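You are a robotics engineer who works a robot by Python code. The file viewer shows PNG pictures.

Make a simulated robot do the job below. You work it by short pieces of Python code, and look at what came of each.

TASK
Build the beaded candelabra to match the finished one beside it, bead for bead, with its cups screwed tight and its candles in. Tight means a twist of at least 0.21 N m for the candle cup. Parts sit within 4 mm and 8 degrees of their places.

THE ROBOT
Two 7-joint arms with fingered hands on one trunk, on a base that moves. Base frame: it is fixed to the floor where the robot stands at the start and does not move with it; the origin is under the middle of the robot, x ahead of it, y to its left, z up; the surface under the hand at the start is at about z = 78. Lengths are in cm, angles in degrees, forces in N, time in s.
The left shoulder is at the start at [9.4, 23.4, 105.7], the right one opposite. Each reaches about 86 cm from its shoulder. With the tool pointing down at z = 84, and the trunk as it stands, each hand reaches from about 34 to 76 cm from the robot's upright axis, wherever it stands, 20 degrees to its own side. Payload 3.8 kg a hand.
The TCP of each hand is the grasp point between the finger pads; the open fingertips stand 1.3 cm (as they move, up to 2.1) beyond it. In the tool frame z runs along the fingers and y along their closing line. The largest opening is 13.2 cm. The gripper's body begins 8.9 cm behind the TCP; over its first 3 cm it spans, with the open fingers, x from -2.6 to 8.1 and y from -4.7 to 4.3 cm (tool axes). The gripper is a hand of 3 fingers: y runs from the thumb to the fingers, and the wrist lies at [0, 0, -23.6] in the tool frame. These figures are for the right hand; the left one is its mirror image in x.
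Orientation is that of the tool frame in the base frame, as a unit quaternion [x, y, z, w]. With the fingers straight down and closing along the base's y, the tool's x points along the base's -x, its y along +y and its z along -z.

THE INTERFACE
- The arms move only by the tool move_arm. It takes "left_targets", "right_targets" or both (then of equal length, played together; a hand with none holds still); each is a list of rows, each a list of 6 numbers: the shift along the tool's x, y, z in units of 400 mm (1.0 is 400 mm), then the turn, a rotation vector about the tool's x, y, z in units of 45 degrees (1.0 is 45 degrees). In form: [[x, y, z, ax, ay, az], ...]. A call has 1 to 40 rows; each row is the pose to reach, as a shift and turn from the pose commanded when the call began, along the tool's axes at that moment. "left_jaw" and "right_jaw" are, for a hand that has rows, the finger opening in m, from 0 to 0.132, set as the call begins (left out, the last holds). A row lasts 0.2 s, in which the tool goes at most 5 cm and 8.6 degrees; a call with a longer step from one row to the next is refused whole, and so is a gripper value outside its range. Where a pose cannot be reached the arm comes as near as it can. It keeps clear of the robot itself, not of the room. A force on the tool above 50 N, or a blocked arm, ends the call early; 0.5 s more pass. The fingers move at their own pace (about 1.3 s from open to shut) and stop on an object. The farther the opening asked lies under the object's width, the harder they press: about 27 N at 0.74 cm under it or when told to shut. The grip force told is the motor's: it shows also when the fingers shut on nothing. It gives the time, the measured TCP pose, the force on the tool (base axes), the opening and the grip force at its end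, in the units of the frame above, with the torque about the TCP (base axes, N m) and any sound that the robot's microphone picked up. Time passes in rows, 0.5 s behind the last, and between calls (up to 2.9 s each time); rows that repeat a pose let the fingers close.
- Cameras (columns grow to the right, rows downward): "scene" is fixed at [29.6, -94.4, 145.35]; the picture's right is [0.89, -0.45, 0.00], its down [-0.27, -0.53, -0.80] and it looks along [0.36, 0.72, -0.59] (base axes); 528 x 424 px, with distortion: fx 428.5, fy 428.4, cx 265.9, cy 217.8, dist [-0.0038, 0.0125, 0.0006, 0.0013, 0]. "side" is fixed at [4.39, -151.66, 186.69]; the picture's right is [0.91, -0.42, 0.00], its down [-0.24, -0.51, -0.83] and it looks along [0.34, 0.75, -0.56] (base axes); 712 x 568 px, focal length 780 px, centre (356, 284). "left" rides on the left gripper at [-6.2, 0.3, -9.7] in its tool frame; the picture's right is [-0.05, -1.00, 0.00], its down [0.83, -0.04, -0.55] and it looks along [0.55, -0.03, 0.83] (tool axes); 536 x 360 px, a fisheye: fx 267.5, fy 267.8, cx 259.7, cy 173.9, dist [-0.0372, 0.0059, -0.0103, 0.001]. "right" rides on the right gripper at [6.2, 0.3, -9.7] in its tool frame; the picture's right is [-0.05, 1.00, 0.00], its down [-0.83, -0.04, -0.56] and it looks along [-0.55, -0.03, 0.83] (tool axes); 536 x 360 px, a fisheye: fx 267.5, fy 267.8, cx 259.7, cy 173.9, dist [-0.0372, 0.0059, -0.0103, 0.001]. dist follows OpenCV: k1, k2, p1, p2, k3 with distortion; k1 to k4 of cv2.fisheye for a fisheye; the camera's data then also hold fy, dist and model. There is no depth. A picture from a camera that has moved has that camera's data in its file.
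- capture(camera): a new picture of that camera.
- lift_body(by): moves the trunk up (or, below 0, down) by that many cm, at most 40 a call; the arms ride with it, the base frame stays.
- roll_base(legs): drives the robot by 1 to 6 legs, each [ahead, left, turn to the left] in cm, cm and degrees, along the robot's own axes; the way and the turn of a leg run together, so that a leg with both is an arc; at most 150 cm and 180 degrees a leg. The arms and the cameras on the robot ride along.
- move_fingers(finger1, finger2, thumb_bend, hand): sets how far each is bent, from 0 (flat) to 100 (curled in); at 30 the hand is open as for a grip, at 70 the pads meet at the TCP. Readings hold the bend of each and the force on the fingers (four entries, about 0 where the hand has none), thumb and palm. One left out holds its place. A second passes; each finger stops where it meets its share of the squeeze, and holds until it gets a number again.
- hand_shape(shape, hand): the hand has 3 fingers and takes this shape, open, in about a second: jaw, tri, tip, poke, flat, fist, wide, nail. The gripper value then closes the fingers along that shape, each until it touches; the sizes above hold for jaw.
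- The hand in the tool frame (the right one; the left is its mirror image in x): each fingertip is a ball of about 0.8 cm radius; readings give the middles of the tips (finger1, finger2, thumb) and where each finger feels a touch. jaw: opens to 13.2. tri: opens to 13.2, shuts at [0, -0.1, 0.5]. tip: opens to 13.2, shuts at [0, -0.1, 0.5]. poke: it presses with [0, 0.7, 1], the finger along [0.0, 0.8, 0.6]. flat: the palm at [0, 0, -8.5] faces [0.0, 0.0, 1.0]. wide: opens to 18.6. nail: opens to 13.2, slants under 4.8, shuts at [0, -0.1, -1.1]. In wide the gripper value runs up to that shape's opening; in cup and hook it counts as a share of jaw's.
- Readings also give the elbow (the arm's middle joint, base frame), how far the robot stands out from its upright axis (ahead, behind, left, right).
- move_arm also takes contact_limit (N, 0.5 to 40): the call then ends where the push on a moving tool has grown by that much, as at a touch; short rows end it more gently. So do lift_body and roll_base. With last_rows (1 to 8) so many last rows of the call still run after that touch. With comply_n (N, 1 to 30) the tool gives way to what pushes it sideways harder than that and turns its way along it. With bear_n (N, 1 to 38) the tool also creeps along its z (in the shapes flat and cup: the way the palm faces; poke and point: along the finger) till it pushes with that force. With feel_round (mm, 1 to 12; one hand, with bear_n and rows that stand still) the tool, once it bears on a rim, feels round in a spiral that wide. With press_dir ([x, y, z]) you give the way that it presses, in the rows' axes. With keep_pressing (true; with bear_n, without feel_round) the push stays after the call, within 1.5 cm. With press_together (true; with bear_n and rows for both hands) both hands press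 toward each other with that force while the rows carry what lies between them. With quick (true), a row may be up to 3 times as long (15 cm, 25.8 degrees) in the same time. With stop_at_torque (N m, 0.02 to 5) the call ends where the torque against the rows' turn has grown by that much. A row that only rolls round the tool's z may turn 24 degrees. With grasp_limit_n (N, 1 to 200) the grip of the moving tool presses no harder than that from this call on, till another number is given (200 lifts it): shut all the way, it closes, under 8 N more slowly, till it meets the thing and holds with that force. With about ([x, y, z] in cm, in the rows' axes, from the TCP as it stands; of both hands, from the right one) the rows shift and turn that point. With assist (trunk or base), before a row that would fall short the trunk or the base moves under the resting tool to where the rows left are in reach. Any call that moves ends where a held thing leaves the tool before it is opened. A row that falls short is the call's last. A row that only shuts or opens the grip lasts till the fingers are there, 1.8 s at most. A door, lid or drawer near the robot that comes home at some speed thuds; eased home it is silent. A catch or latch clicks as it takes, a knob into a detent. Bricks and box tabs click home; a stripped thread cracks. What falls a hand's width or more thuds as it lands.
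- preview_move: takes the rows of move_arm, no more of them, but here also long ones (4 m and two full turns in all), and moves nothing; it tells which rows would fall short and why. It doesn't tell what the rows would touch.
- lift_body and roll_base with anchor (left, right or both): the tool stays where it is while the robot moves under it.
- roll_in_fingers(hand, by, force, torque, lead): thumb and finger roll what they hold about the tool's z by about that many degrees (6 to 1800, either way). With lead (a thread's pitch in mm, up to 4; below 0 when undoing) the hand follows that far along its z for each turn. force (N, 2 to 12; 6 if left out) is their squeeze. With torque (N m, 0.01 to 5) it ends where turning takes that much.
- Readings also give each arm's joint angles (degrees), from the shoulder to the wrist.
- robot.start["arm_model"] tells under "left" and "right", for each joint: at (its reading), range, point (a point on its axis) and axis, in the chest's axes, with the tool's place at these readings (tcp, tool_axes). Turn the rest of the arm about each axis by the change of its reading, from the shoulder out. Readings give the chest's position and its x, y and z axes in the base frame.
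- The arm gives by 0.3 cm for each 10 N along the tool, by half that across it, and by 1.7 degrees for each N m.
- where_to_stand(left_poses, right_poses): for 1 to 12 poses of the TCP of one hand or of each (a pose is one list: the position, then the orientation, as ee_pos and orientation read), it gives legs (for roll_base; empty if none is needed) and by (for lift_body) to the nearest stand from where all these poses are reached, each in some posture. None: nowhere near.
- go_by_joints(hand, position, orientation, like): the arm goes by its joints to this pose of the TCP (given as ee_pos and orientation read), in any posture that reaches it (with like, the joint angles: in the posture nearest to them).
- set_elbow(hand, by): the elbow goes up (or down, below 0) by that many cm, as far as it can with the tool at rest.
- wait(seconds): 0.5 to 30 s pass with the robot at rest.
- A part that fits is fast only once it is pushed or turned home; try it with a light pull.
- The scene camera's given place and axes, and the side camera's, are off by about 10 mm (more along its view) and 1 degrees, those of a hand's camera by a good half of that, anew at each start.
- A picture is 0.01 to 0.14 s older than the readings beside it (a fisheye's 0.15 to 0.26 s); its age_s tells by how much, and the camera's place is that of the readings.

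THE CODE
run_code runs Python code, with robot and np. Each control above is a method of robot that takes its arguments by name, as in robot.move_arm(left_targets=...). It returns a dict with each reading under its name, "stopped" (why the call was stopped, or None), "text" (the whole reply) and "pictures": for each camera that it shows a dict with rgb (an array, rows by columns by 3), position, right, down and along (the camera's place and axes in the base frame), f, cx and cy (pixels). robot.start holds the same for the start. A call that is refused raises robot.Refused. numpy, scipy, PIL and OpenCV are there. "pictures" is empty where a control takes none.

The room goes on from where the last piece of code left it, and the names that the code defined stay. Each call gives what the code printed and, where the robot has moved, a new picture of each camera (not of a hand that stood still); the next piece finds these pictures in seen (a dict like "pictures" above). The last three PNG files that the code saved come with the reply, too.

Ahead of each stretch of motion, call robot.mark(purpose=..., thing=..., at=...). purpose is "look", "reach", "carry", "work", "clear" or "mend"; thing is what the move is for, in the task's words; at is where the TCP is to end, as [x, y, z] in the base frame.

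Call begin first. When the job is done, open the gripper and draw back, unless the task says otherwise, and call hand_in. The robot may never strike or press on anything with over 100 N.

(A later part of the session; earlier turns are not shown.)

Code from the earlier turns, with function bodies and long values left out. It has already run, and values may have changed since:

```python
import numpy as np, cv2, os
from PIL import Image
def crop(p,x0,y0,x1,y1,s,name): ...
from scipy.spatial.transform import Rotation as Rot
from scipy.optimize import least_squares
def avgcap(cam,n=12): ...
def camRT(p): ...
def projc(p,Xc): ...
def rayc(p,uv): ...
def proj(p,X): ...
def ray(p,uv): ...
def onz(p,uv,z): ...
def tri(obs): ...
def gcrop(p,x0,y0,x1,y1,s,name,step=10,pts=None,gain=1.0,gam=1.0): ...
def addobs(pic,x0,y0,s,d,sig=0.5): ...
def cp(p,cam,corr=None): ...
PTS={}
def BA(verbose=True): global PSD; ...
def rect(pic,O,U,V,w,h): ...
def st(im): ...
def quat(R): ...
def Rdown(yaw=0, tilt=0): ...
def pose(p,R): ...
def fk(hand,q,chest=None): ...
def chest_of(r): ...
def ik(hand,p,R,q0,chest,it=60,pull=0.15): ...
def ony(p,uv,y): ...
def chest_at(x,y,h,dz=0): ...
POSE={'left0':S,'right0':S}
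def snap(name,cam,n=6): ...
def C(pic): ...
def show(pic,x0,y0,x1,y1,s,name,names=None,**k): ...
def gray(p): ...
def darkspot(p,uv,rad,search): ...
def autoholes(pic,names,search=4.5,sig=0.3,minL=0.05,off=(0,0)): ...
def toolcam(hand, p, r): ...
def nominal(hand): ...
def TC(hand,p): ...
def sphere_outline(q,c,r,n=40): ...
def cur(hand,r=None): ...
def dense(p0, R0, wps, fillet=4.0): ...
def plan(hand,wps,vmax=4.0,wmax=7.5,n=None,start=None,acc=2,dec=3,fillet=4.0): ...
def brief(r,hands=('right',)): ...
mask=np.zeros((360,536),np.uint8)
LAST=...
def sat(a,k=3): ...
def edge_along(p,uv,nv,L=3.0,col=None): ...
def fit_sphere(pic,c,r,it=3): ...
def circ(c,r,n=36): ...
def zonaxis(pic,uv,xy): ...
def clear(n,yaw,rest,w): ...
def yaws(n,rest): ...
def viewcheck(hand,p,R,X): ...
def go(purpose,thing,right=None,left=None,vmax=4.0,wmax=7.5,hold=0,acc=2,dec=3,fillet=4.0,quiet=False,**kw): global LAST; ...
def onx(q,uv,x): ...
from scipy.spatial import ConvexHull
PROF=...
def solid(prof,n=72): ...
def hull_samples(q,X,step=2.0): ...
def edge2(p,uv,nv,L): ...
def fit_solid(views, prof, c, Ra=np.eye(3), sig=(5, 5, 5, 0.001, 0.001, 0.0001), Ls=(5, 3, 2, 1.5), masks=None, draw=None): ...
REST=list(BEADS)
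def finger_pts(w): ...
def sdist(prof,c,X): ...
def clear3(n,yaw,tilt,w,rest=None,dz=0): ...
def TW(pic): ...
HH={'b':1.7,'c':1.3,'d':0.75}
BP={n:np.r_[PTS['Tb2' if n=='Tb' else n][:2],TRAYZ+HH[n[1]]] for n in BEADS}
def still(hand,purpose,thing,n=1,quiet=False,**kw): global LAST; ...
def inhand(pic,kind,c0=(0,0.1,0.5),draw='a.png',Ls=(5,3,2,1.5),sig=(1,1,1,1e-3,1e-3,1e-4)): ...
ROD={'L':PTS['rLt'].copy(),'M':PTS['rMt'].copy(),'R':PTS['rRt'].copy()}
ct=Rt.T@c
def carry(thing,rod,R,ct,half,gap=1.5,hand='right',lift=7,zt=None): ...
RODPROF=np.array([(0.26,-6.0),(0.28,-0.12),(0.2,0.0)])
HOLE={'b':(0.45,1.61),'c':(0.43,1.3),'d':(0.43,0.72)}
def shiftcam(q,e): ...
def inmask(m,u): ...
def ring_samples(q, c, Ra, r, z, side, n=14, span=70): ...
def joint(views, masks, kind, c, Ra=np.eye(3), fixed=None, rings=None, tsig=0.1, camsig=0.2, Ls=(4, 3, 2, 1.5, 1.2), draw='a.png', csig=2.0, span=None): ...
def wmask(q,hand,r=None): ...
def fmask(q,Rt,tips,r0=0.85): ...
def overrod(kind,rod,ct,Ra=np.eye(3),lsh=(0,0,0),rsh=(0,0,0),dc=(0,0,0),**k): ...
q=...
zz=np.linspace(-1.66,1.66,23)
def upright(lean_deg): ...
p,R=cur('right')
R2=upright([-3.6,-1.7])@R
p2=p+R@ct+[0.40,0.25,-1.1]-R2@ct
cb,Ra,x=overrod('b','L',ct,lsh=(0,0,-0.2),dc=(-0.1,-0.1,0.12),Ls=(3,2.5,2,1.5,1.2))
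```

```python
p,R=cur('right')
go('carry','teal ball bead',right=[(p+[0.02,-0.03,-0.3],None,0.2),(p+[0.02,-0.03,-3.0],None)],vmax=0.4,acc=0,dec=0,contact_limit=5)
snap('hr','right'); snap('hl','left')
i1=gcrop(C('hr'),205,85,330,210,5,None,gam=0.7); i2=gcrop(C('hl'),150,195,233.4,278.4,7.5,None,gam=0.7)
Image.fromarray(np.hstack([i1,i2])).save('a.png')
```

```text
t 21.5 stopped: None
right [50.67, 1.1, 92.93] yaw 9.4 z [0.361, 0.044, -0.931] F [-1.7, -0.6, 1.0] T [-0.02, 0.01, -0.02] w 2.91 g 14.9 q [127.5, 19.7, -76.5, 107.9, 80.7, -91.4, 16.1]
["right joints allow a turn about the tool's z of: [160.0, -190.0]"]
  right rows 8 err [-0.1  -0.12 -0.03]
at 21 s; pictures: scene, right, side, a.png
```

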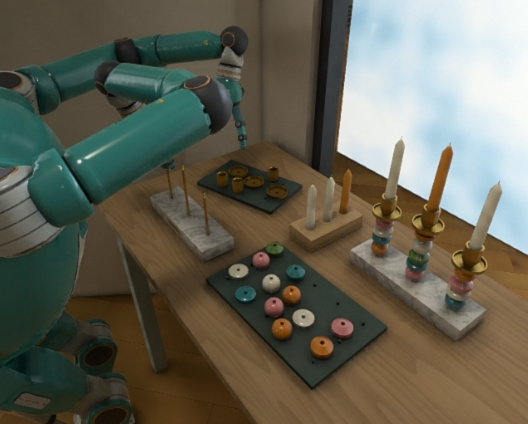

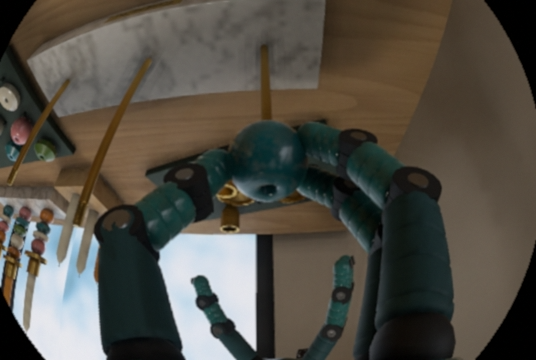

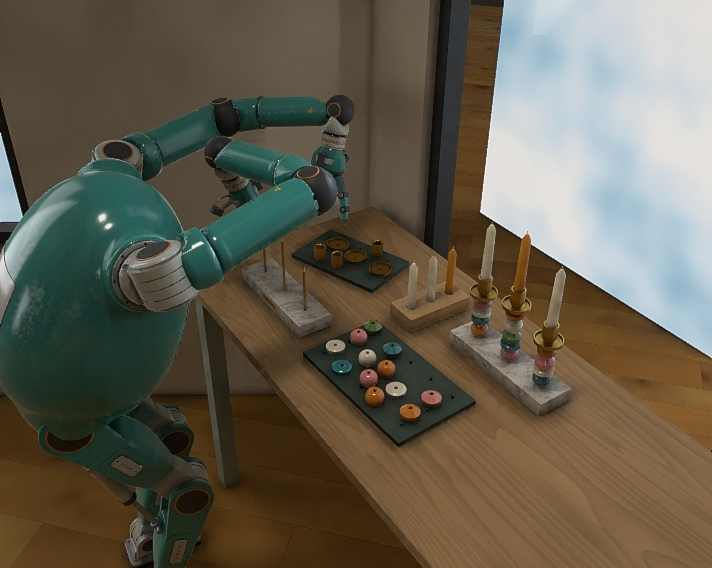

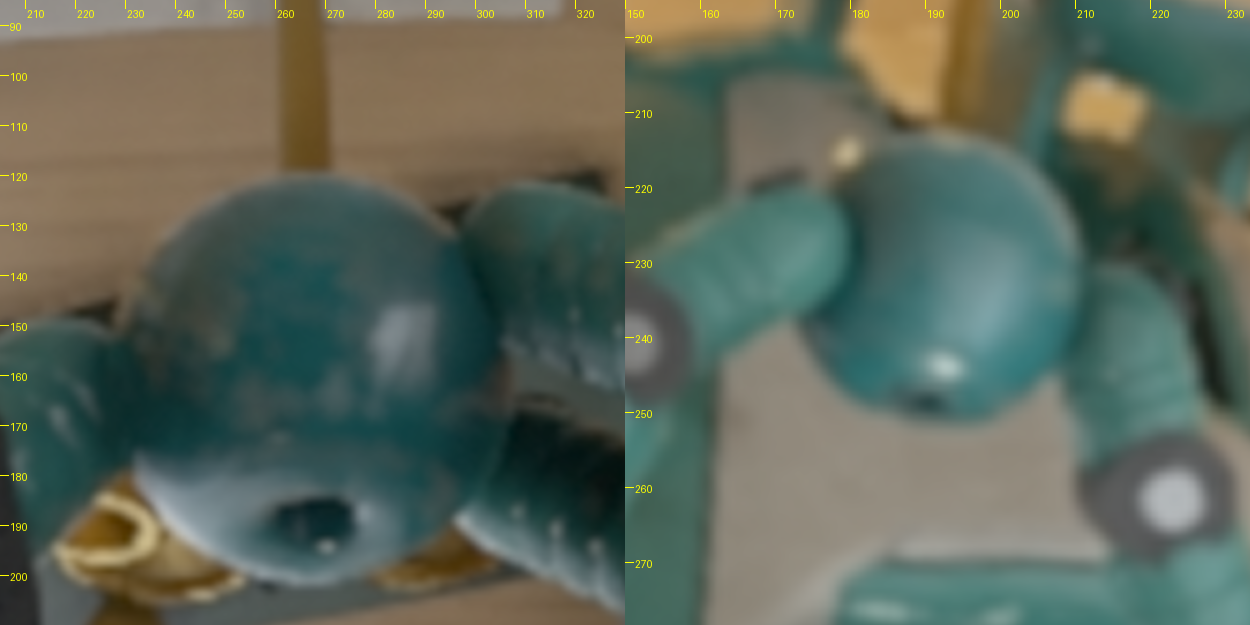

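```python
p,R=cur('right')
go('carry','teal ball bead',right=[(p+[-0.04,-0.01,-1],None,0.2),(p+[-0.04,-0.01,-9.45],None)],vmax=0.5,acc=0,dec=0,contact_limit=5)
snap('hr','right'); snap('hl','left')
i1=gcrop(C('hr'),160,60,380,360,3,None,gam=0.7); i2=gcrop(C('hl'),130,110,290,260,6,None,gam=0.7)
Image.fromarray(np.hstack([i1,i2])).save('a.png')
```

```text
t 25.6 stopped: None
right [50.74, 1.14, 83.46] yaw 9.2 z [0.361, 0.043, -0.931] F [-0.7, 1.0, 1.5] T [0.04, 0.01, 0.01] w 2.9 g 10.5 q [121.0, 16.4, -85.8, 108.2, 70.6, -85.7, 20.4]
["right joints allow a turn about the tool's z of: [170.0, -190.0]"]
  right rows 19 err [ 0.11  0.05 -0.02]
at 26 s; pictures: scene, right, side, a.png
```

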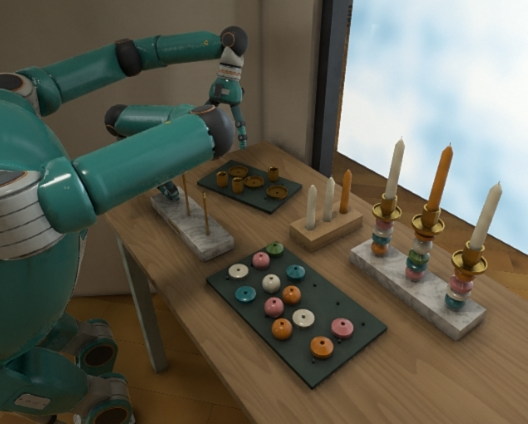

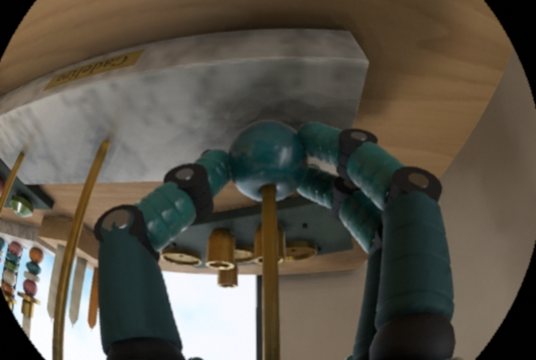

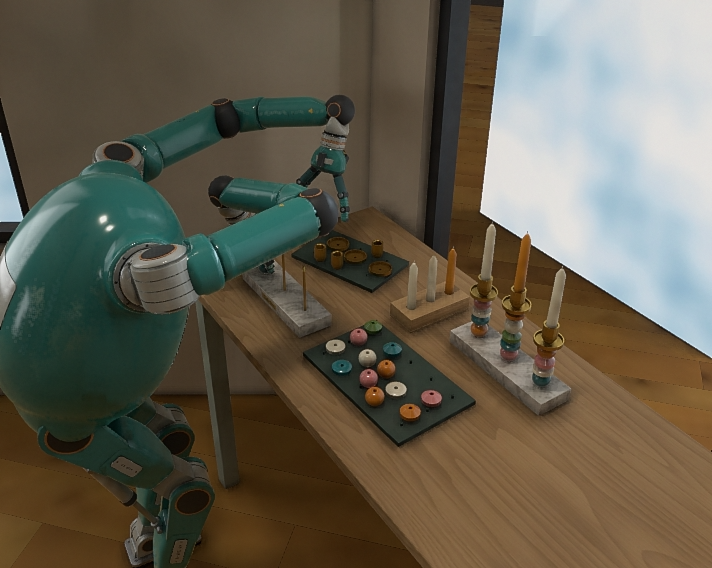

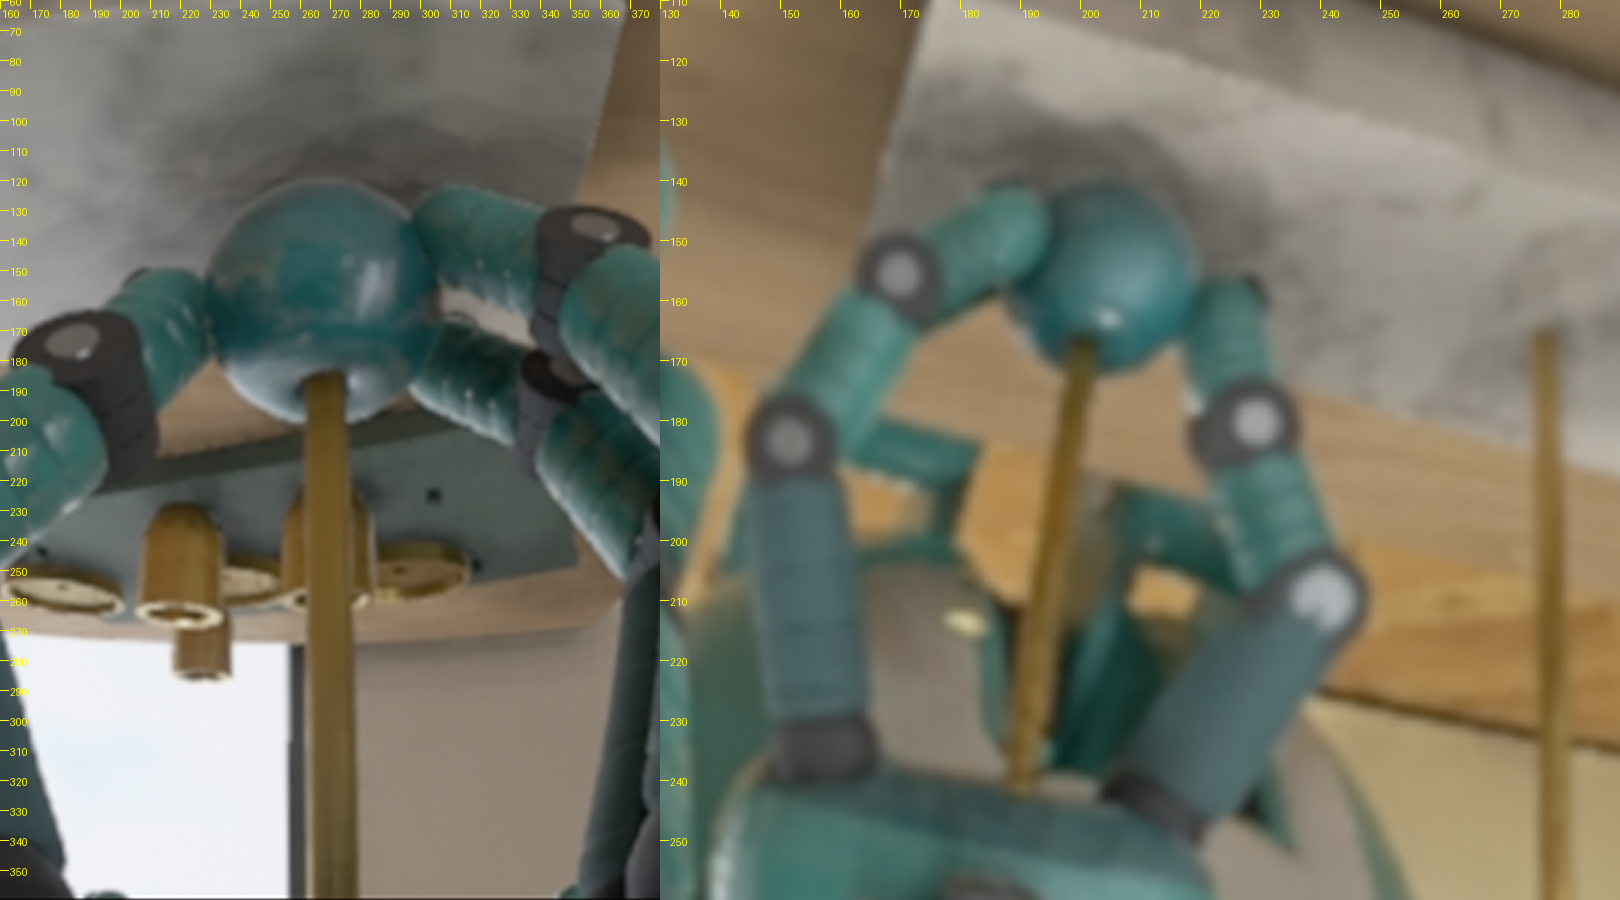

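```python
def release(thing,jaw,up,hand='right',back=(0,0,0),quiet=True):
    global LAST
    p,R=cur(hand); tgt=p+[0,0,up]+back
    rows=plan(hand,[(p+[0,0,min(2.0,up/2)]+np.array(back)*0.8,None,1.5),(tgt,None)],vmax=3.5,acc=2,dec=1)[0]
    robot.mark(purpose='clear',thing=thing,at=[round(float(v),2) for v in tgt])
    LAST=robot.move_arm(**{hand+'_targets':[[0]*6]+rows,hand+'_jaw':jaw}); brief(LAST,[hand])
NAME={'Tb':'teal ball bead','Wd1':'white disc bead','Wd2':'white disc bead','Pc':'pink cone bead','Ob1':'orange ball bead','Ob2':'orange ball bead','Pb1':'pink ball bead','Pb2':'pink ball bead','Td':'teal disc bead','Gc':'green cone bead','Wb':'white ball bead','Oc':'orange cone bead','Tc':'teal cone bead'}
GDZ={'b':0.0,'c':0.0,'d':0.12}
def rings_for(kind):
    return [HOLE[kind]+(1,70)]+([(2.03,0.37,1,50)] if kind=='c' else [])
def hover(n,yaw,tilt=0,jaw=None,h=3.8,zpass=None):
    global RG,GT
    RG=Rdown(yaw,tilt); GT=np.array([0,0.13,0.5]); g=BP[n]+[0,0,GDZ[n[1]]]-RG@GT; p,R=cur('right'); t=g+[0,0,h]
    zp=zpass or max(p[2],99.3 if p[1]>-11 else 96.5); u=np.r_[(t-p)[:2],0]; L=np.linalg.norm(u); u/=L
    f=np.clip((-24-p[1])/u[1],0.3*L,0.75*L)
    go('reach',NAME[n],right=[(np.r_[(p+u*2.5)[:2],zp+0.5],None,2.0),(np.r_[(p+u*f)[:2],zp],None,6.0),(t+[0,0,4],RG,4.0),(t,RG)],**({'right_jaw':jaw} if jaw else {}))
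    return locate(n)
def locate(n,c0=None,draw='a.png'):
    snap('hov','right'); q,Rt=TW('hov'); p,_=cur('right'); k=n[1]; e=BP[n]-p
    m=fmask(q,Rt,LAST['right_fingertips'])
    c,_,_=joint([q],[m],k,e if c0 is None else c0,rings=[rings_for(k)],tsig=1e-4,camsig=1e-4,csig=np.array([1,1,0.06]),Ls=(6,4,3,2,1.5),draw=draw)
    print('  seen - expected',c-e); return c
release('teal ball bead',0.052,12.5,back=(-0.9,-0.1,0))
snap('hl','left'); gcrop(C('hl'),150,110,380,290,4,'b.png',gam=0.7)
c=hover('Wd1',19)
```

```text
t 28.2 stopped: None
right [49.84, 1.0, 95.88] yaw 9.3 z [0.36, 0.042, -0.932] F [-0.5, 0.2, 0.1] T [0.01, 0.01, 0.02] w 5.22 g 0.1 q [130.3, 20.4, -73.5, 108.4, 84.4, -93.6, 16.3]
["right joints allow a turn about the tool's z of: [160.0, -180.0]"]
t 31.4 stopped: None
right [55.19, -31.26, 84.44] yaw 19.0 z [-0.002, -0.002, -1.0] F [-0.1, 0.1, -0.4] T [-0.02, 0.0, 0.02] w 5.22 g 0.0 q [97.0, 73.4, -69.4, 124.3, 90.2, -85.5, -36.0]
["right joints allow a turn about the tool's z of: [200.0, -130.0]"]
  right rows 14 err [-0.08 -0.07  0.  ]
  fit: centre [ 0.03  0.33 -4.47] axis lean (deg, x y) [0. 0.] cam shifts [[0.0, -0.0, 0.0]] res 0.11
  seen - expected [-0.    0.14 -0.05]
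at 31 s; pictures: scene, right, side, b.png, a.png
```

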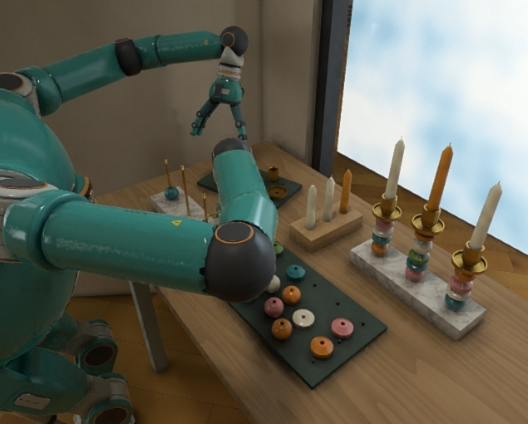

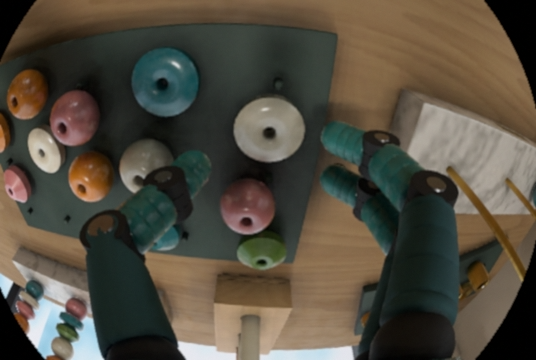

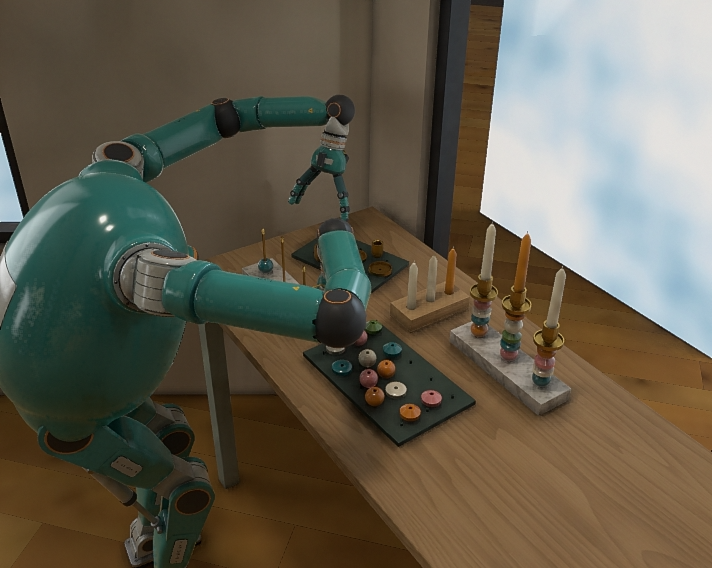

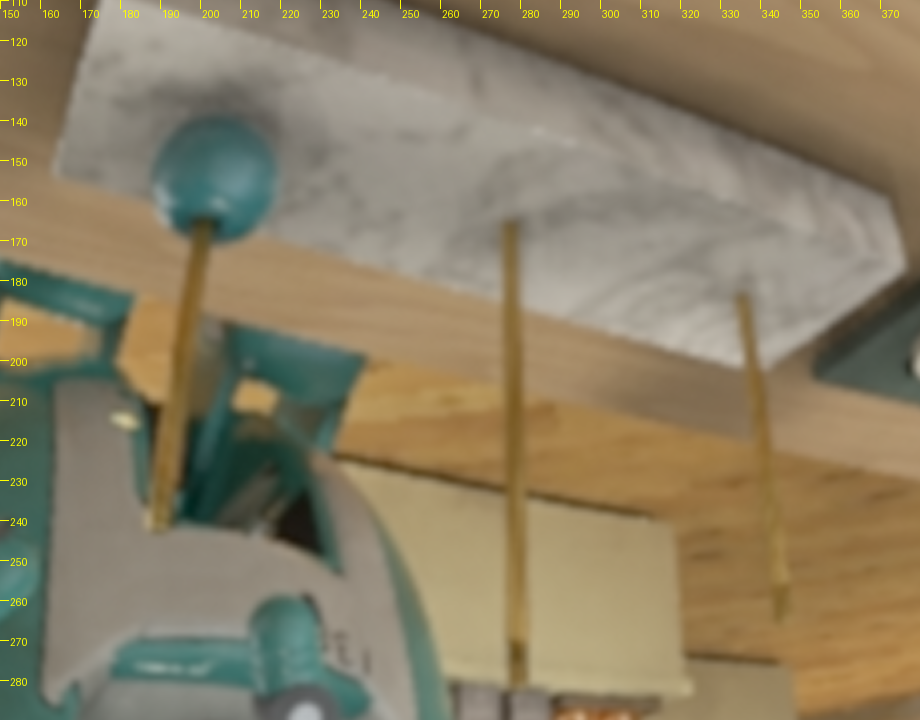

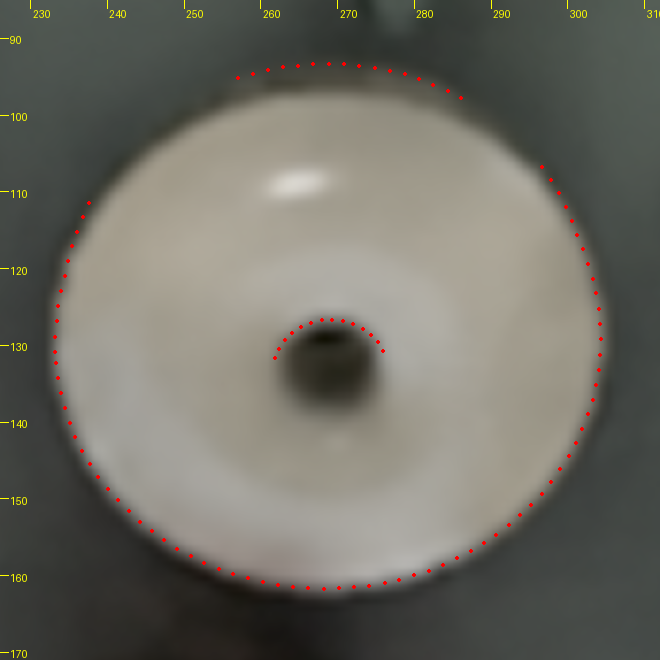

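```python
def descend(n,c):
    p,R=cur('right'); k=n[1]; d=c+[0,0,GDZ[k]]-RG@GT
    if k=='d': go('reach',NAME[n],right=[(p+[d[0],d[1],-1.0],None,0.8),(p+d,RG)],vmax=0.5,acc=0,dec=0,contact_limit=3)
    else: go('reach',NAME[n],right=[(p+[d[0],d[1],-1.2],None,1.0),(p+d,RG)],vmax=1.6,acc=1,dec=2)
    snap('pre','right'); q,Rt=TW('pre'); m=fmask(q,Rt,LAST['right_fingertips'])
    c,Ra,_=joint([q],[m],k,Rt@GT-[0,0,GDZ[k]],rings=[rings_for(k)],camsig=1e-4,csig=np.array([1,1,0.15]),tsig=1e-4,Ls=(4,3,2,1.5),draw=None)
    print('  before closing, tool frame',Rt.T@c); return Rt.T@c
def grip(n,ct0,N=15):
    global CT
    still('right','reach',NAME[n],right_jaw=0.0,grasp_limit_n=N)
    snap('post','right'); q,Rt=TW('post'); m=fmask(q,Rt,LAST['right_fingertips']); k=n[1]
    c,Ra,_=joint([q],[m],k,Rt@ct0,rings=[rings_for(k)],camsig=1e-4,csig=0.2,Ls=(4,3,2,1.5),draw='a.png')
    CT=Rt.T@c; print('  held, tool frame',CT)
ct0=descend('Wd1',c)
if abs(ct0[0])<0.3 and abs(ct0[1]-0.13)<0.3 and abs(ct0[2]-0.62)<0.25: grip('Wd1',ct0)
```

```text
t 33.8 stopped: stopped in row 8 (right hand): the force on the tool changed by as much as was asked; the commanded pose now lies on the row's line, as far along as the tool got
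right [55.28, -30.74, 80.8] yaw 19.0 z [-0.004, -0.001, -1.0] F [0.2, 0.1, 1.3] T [0.03, 0.01, -0.03] w 5.22 g 0.0 q [93.3, 71.0, -71.4, 123.2, 85.1, -82.9, -35.4]
["right joints allow a turn about the tool's z of: [210.0, -130.0]", "stopped in row 8 (right hand): the force on the tool changed by as much as was asked; the commanded pose now lies on the row's line, as far along as the tool got"]
  right rows 8 err [0.02 0.32 0.21]
  fit: centre [-0.   -0.14 -0.55] axis lean (deg, x y) [-0. -0.] cam shifts [[-0.0, 0.0, -0.0]] res 0.10
  before closing, tool frame [ 0.05 -0.13  0.55]
t 35.3 stopped: None
right [55.28, -30.73, 80.81] yaw 19.0 z [-0.002, -0.0, -1.0] F [-0.2, -0.8, 0.8] T [0.01, 0.03, 0.0] w 3.58 g 13.6 q [93.4, 71.0, -71.5, 123.2, 85.0, -82.9, -35.3]
["right joints allow a turn about the tool's z of: [210.0, -130.0]"]
  tips [[1.24, 2.64, 0.46], [-1.2, 2.61, 0.36], [0.05, -2.48, 0.39]] ff [8.4, 3.7, 0.0, 0.0, 11.1, 0.2]
  fit: centre [-0.09  0.03 -0.59] axis lean (deg, x y) [  0.91 -11.51] cam shifts [[0.0, -0.0, 0.0]] res 0.24
  held, tool frame [0.07 0.06 0.59]
at 35 s; pictures: scene, right, side, a.png
```

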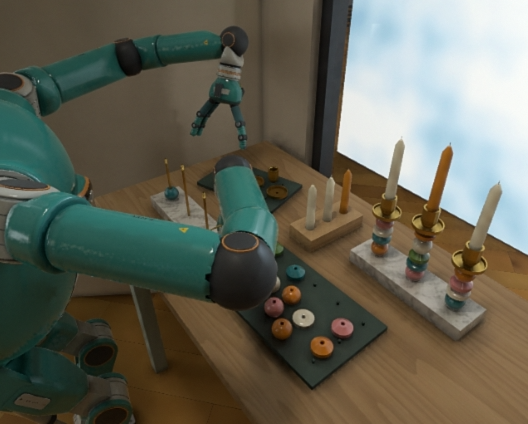

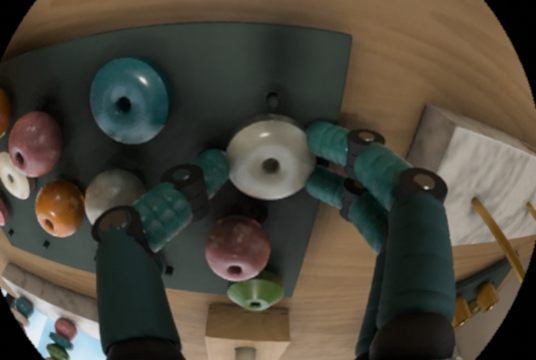

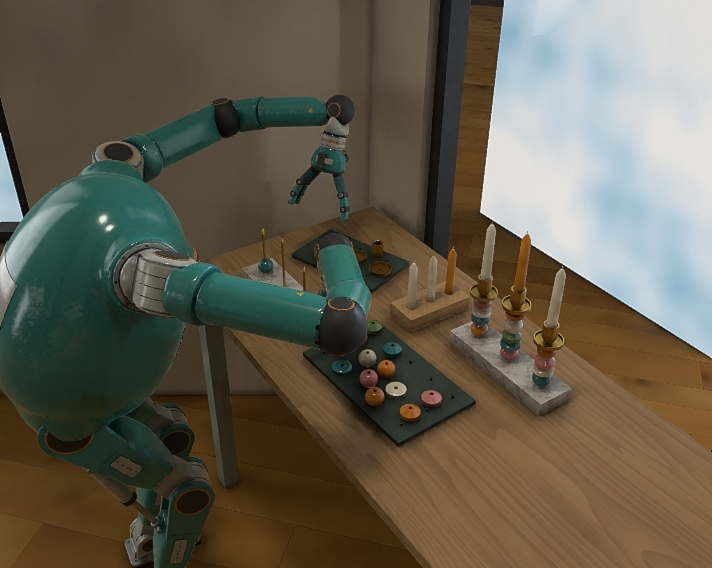

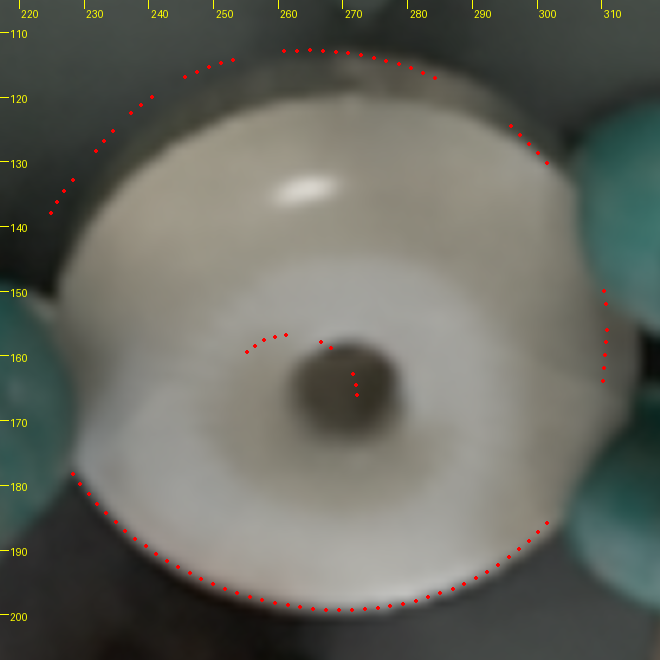

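```python
def seed(q,kind,c,search=12):
    X=c+[0,0,HOLE[kind][1]-0.1]; uv=proj(q,X)[0]; rad=0.3*q['f']/np.linalg.norm(X-q['position'])
    w,L=darkspot(q,uv,rad,search); Y=onz(q,w,X[2])[0]
    return c+(Y-X) if L>0.12 else c
def held(pic,k,ct0,draw='a.png',tsig=0.06):
    q,Rt=TW(pic); m=fmask(q,Rt,POSE[pic]['right_fingertips'])
    c,Ra,_=joint([q],[m],k,seed(q,k,Rt@ct0),rings=[rings_for(k)],camsig=1e-4,csig=np.array([.2,.2,.1]),tsig=tsig,Ls=(3,2.5,2,1.5),draw=draw)
    print('  held, tool frame',Rt.T@c); return Rt.T@c
def grip(n,ct0,N=15):
    global CT
    still('right','reach',NAME[n],right_jaw=0.0,grasp_limit_n=N)
    snap('post','right'); CT=held('post',n[1],ct0)
held('pre','d',ct0,'b.png'); CT=held('post','d',ct0)
```

```text
fit: centre [ 0.   -0.14 -0.57] axis lean (deg, x y) [-0.5  -0.09] cam shifts [[-0.0, 0.0, 0.0]] res 0.10
  held, tool frame [ 0.04 -0.13  0.57]
  fit: centre [-0.13  0.24 -0.56] axis lean (deg, x y) [-1.23  0.3 ] cam shifts [[-0.0, 0.0, 0.0]] res 0.10
  held, tool frame [0.04 0.27 0.56]
at 35 s; pictures: b.png, a.png
```

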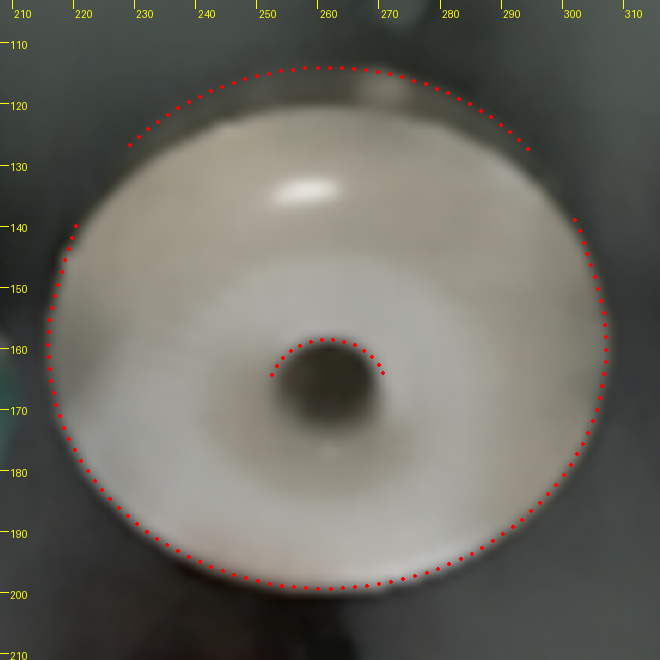

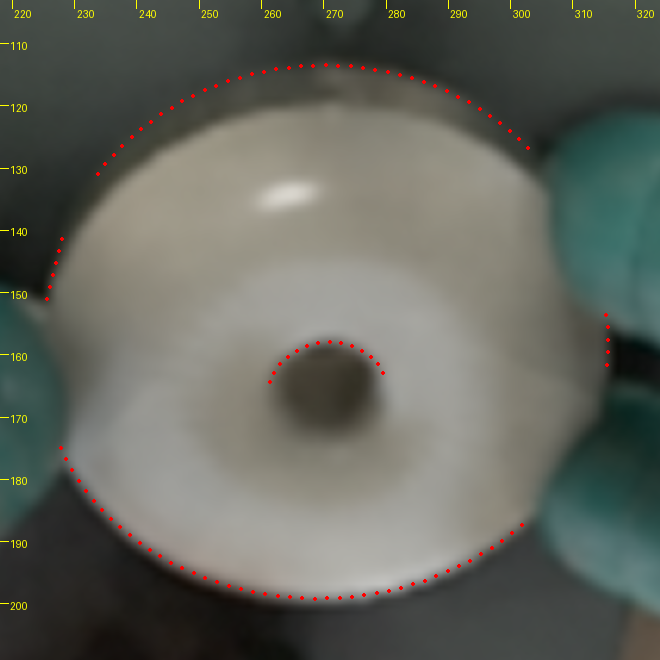

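```python
bc=(PTS['rLb']+PTS['rMb']+PTS['rRb'])/3; bu=PTS['rLb']-PTS['rRb']; bu[2]=0; SP=np.linalg.norm(bu)/2; bu/=2*SP; bv=np.cross(bu,[0,0,1])
print(bc,SP,[(((PTS[k]-bc)@bu).round(2),((PTS[k]-bc)@bv).round(2)) for k in['wFL','wFR','wBL','wBR','rLt','rMt','rRt']])
ZB=bc[2]; BL_,BW_=14.06,4.22
ROD={'L':bc+SP*bu+[0,0,11.95],'M':bc+[0,0,14.55],'R':bc-SP*bu+[0,0,11.95]}; print(ROD)
STACK={'L':['Tb'],'M':[],'R':[]}
HT={'b':3.36,'c':2.6,'d':1.5}
def top(rod): return ZB+sum(HT[n[1]] for n in STACK[rod] if n[1] in HT)
def fmask(q,Rt,tips,r0=0.85,full=True):
    m=np.zeros(q['rgb'].shape[:2],np.uint8)
    for t in tips:
        t=np.array(t); sg=np.sign(t[1]); Y=abs(t[1])
        J=np.array([np.r_[t,r0],[t[0],sg*(Y*0.85+1.9),-1.2,r0+0.2],[t[0],sg*(Y*0.45+4.1),-4.5,r0+0.35],[t[0],sg*3.4,-8.3,r0+0.4]])
        for a,b in zip(J[:-1],J[1:]):
            for s in np.linspace(a,b,7):
                o=sphere_outline(q,Rt@s[:3],s[3]); cv2.fillPoly(m,[o.round().astype(np.int32)],1)
    return m
def sil(q,X,d=5):
    m=np.zeros(q['rgb'].shape[:2],np.uint8); u=proj(q,X); cv2.fillPoly(m,[u[ConvexHull(u).vertices].round().astype(np.int32)],1); return cv2.dilate(m,np.ones((d,d),np.uint8))
def line_samples(q,a,b,n):
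    X=np.linspace(a,b,n); u=proj(q,X); tg=proj(q,X+(b-a)*1e-4)-u; nv=np.c_[tg[:,1],-tg[:,0]]; return X,u,nv/np.linalg.norm(nv,axis=1)[:,None]
def scenery(q,rod):
    out=[]; occ=np.zeros(q['rgb'].shape[:2],np.uint8)
    for k in 'LMR':
        z=ZB
        for n in STACK[k]:
            if n[1] in HT:
                occ|=sil(q,solid(PROF[n[1]],24)+np.r_[ROD[k][:2],z+HT[n[1]]/2]); z+=HT[n[1]]
    occ2=occ.copy()
    for k in 'LMR':
        if any(n[1] not in HT for n in STACK[k]): continue
        pr=np.array([(0.25,top(k)-ROD[k][2]),(0.25,-1.4),(0.28,-0.12),(0.2,0.0)]); X=solid(pr,24)+ROD[k]
        Xs,u,nv=hull_samples(q,X,1.5 if k==rod else 3.0); occ2|=sil(q,X)
        out.append((Xs,u,nv,(Xs[:,2]>top(k)+0.5)*(0.7 if k==rod else 0.5)))
    cs=[bc+a*BL_*bu+b*BW_*bv for a,b in[(1,1),(1,-1),(-1,-1),(-1,1)]]
    for a,b in zip(cs,cs[1:]+cs[:1]):
        Xs,u,nv=line_samples(q,a+(b-a)*0.03,b+(a-b)*0.03,int(np.linalg.norm(b-a)*1.5)); out.append((Xs,u,nv,0.6*(1-inmask(occ2,u))))
    return out
def joint2(views,masks,kind,c,Ra,rod,rings,tsig=0.06,camsig=0.15,Ls=(4,3,2,1.5,1.2),draw='a.png',csig=1.0,span=None,extra=None):
    c=np.array(c,float); nv_=len(views); X0=solid(PROF[kind]); x=np.zeros(5+6*nv_)
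    sig=np.r_[np.ones(3)*csig,tsig,tsig,np.tile(np.r_[[camsig]*3,[np.radians(0.15)]*3],nv_)]
    RA=lambda x:Rot.from_rotvec([x[3],x[4],0]).as_matrix()@Ra
    T=lambda x,X:X@RA(x).T+c+x[:3]
    Ti=lambda x,X:(X-c-x[:3])@RA(x)
    Q=lambda x,j:shiftcam(views[j],x[5+6*j:11+6*j])
    for L in Ls:
        D=[]
        for j in range(nv_):
            q=Q(x,j); H,W=q['rgb'].shape[:2]; m=masks[j]
            def add(Xs,u,nv,mov,keep=1):
                ok=(u[:,0]>3)&(u[:,0]<W-3)&(u[:,1]>3)&(u[:,1]<H-3)&(np.hypot(u[:,0]-260,u[:,1]-174)<265)
                w=keep*(1-inmask(m,u))*ok; s=w>0
                if s.sum()==0: return
                t,g=edge2(q,u[s],nv[s],L); D.append((j,mov,Ti(x,Xs[s]) if mov else Xs[s],u[s]+t[:,None]*nv[s],nv[s],w[s]*np.minimum(g/8,1)))
            Xs,u,nv=hull_samples(q,T(x,X0)); zl=Ti(x,Xs)[:,2]; add(Xs,u,nv,True,1 if span is None else (zl>=span[0])&(zl<=span[1])); bm=sil(q,T(x,X0),7)
            for (r_,z_,sd_,sp_) in (rings[j] or []): add(*ring_samples(q,c+x[:3],RA(x),r_,z_,sd_,span=sp_),True)
            for Xs,u,nv,w in scenery(q,rod)+(extra(q) if extra else []): add(Xs,u,nv,False,w*(1-inmask(bm,u)))
        G={}
        for j in range(nv_):
            for mov in(True,False):
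                d=[a for a in D if a[0]==j and a[1]==mov]
                if d: G[j,mov]=[np.concatenate([a[i] for a in d]) for i in range(2,6)]
        def f(x):
            qs=[Q(x,j) for j in range(nv_)]
            return np.concatenate([((proj(qs[j],T(x,X) if mov else X)-e)*nv).sum(1)*w for (j,mov),(X,e,nv,w) in G.items()]+[0.7*x/sig])
        sc_=0.4 if L<2.6 else 0.8
        def f2(x):
            r=f(x); n=len(r)-len(x); r[:n]=np.sign(r[:n])*sc_*np.sqrt(np.log1p((r[:n]/sc_)**2)); return r
        x=least_squares(f2,x,x_scale=np.minimum(sig,0.1),max_nfev=25).x
    res=f(x)[:-len(x)]; ww=np.concatenate([g[3] for g in G.values()])>0.25
    if draw:
        ims=[]
        for j in range(nv_):
            q=Q(x,j); u=np.vstack([proj(q,T(x,X) if mov else X)[w>0.15] for (jj,mov),(X,e,nv,w) in G.items() if jj==j])
            uo=proj(q,T(x,X0)); m=((uo.max(0)+uo.min(0))/2).round(); hw=int(np.abs(uo-m).max()*2.2)+3; m[1]-=int(hw*0.45)
            ims.append(np.array(gcrop(q,m[0]-hw,m[1]-hw,m[0]+hw,m[1]+hw,350/hw,None,pts=u,gam=0.7,step=20).resize((700,700))))
        Image.fromarray(np.hstack(ims)).save(draw)
    print('  fit: from rod tip',c+x[:3]-ROD[rod],'lean',np.degrees(RA(x)[:2,2]),'cams',[x[5+6*j:8+6*j].round(2).tolist() for j in range(nv_)],'res %.2f'%np.median(np.abs(res[ww])))
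    return c+x[:3],RA(x),x
LSH=np.array([0,0,-0.15])
def overrod(rod,kind,Ra=np.eye(3),dc=np.zeros(3),new=True,**k):
    if new: snap('hr','right'); snap('hl','left')
    p,R=cur('right'); qr,Rt=TW('hr'); mr=fmask(qr,Rt,LAST['right_fingertips']); c0=seed(qr,kind,Rt@CT,6)
    qr['position']=qr['position']+p+dc; ql=C('hl'); ql['position']=ql['position']+LSH
    o=dict(ql); o['position']=ql['position']-p-dc; ml=fmask(o,R,LAST['right_fingertips'],0.75)|mask
    cb,Ra,x=joint2([qr,ql],[mr,ml],kind,p+c0+dc,Ra,rod,[rings_for(kind),None],**k)
    return cb-ROD[rod],np.degrees(Ra[:2,2])
RP=Rdown(9,0)
carry(NAME['Wd1'],'L',RP,CT,0.75,gap=1.0)
REST.remove('Wd1')
off,lean=overrod('L','d')
```

```text
[52.06 -8.14 81.44] 9.537913610940743 [(np.float64(14.0), np.float64(-4.26)), (np.float64(-14.09), np.float64(-4.23)), (np.float64(14.03), np.float64(4.18)), (np.float64(-14.05), np.float64(4.21)), (np.float64(9.5), np.float64(0.01)), (np.float64(0.0), np.float64(0.01)), (np.float64(-9.57), np.float64(0.01))]
{'L': array([50.6 ,  1.28, 93.39]), 'M': array([52.06, -8.14, 95.99]), 'R': array([ 53.53, -17.57,  93.39])}
t 38.8 stopped: None
right [50.89, 0.93, 95.66] yaw 8.8 z [0.004, -0.002, -1.0] F [0.0, -0.8, -1.5] T [-0.01, -0.03, 0.01] w 3.44 g 14.7 q [126.5, 21.1, -70.7, 91.8, 101.0, -93.7, -0.2]
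["right joints allow a turn about the tool's z of: [200.0, -170.0]"]
  right rows 14 err [ 0.21 -0.09 -0.04]
  fit: from rod tip [ 0.14 -0.14  1.67] lean [-0.16  1.21] cams [[-0.1, -0.01, -0.05], [0.13, 0.05, 0.2]] res 0.15
at 39 s; pictures: scene, right, side, a.png
```

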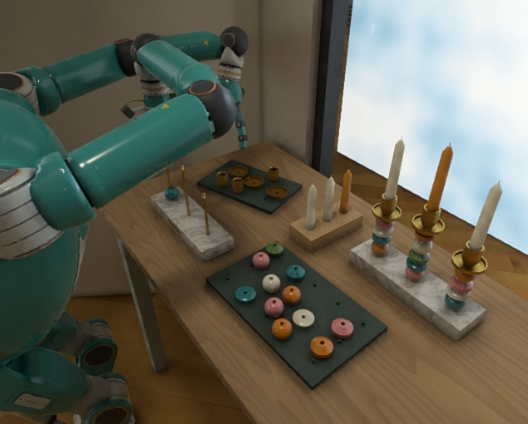

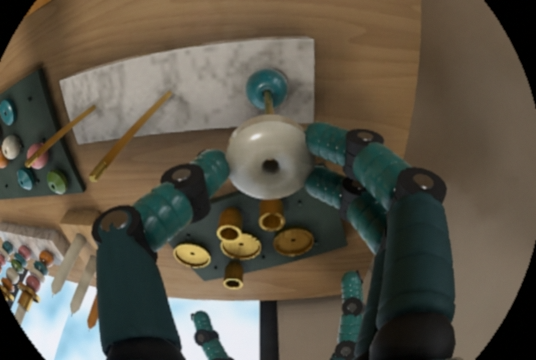

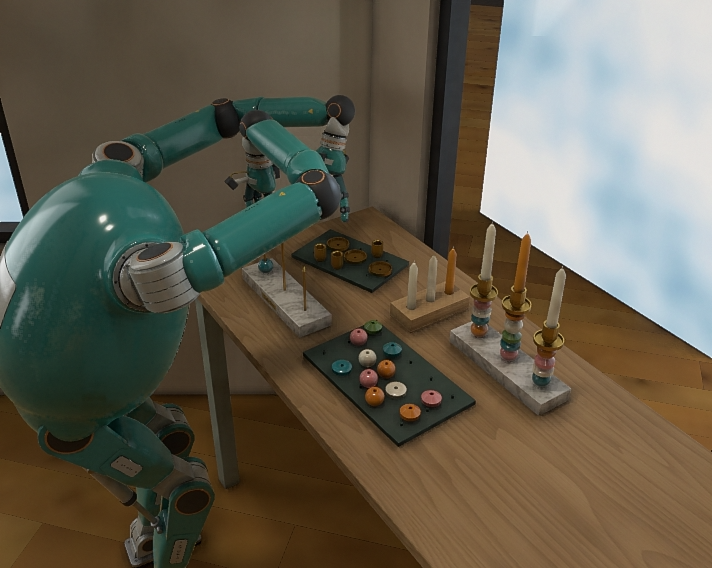

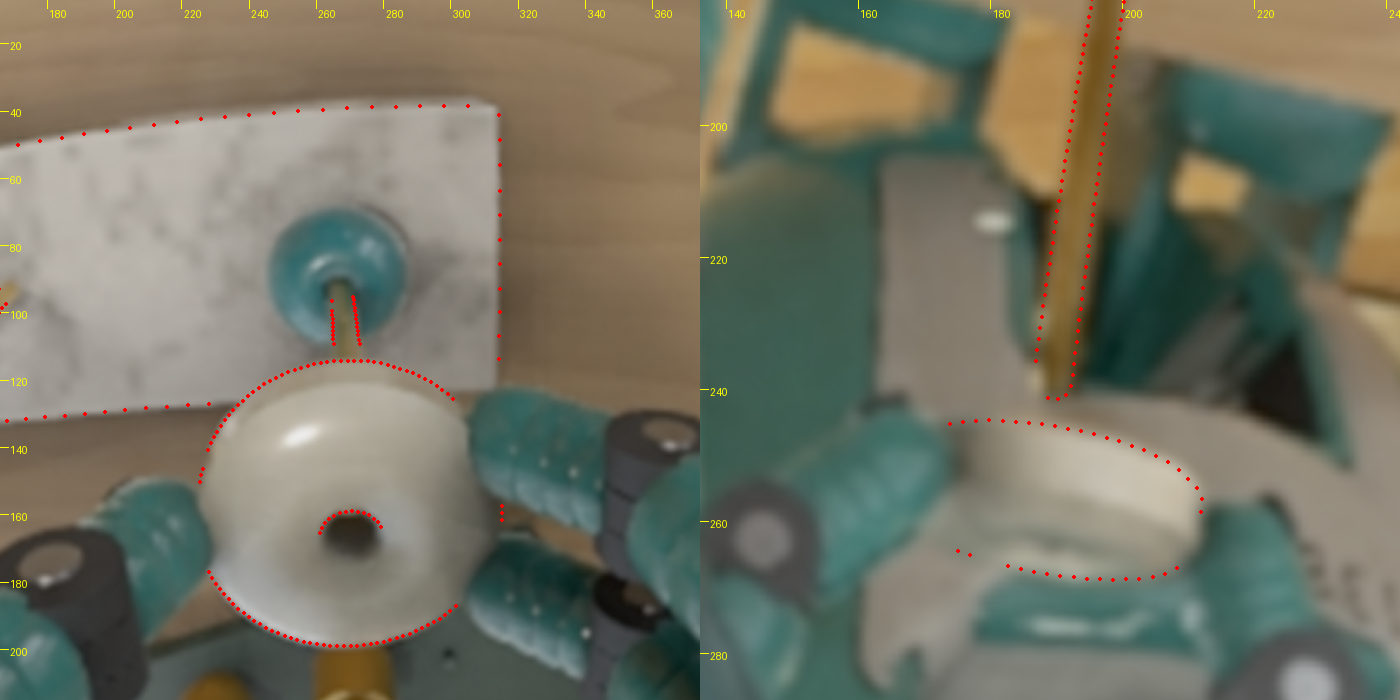

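```python
def thread(n,rod,off,lean,fix=1.5,stop_above=0.0,limit=5):
    p,R=cur('right'); k=n[1]; lean=np.array(lean,float)
    R2=upright(lean)@R if np.linalg.norm(lean)>fix else R
    hole=off[:2]-(0 if R2 is not R else np.radians(lean)*HH[k]*0.5)
    gap=off[2]-HH[k]; p1=p+R@CT-R2@CT+np.r_[-hole,-max(0,gap-0.55)]
    dz=(ROD[rod][2]+off[2])-(top(rod)+HT[k]/2)-stop_above+0.08
    p2=np.r_[p1[:2],(p+R@CT-R2@CT)[2]-dz]
    go('carry',NAME[n],right=[(p1,R2,0.1),(p1-[0,0,0.3],R2,0.1),(p2,R2)],vmax=0.5,wmax=1.5,acc=1,dec=0,contact_limit=limit)
    left=cur('right')[0][2]-p2[2]; print('  still to go %.2f'%left)
    snap('hr','right',3); snap('hl','left',3)
    gcrop(C('hl'),150,110,380,330,3.5,'b.png',gam=0.7)
    return left
left=thread('Wd1','L',off,lean)
```

```text
t 43.3 stopped: None
right [50.76, 0.97, 86.03] yaw 8.8 z [0.006, 0.0, -1.0] F [5.5, 0.7, 0.2] T [-0.01, -0.03, -0.01] w 3.44 g 15.0 q [119.6, 18.9, -78.2, 94.5, 93.0, -86.2, 1.9]
["right joints allow a turn about the tool's z of: [170.0, -170.0]"]
  right rows 20 err [ 0.01 -0.11 -0.04]
  still to go -0.04
at 43 s; pictures: scene, right, side, b.png
```

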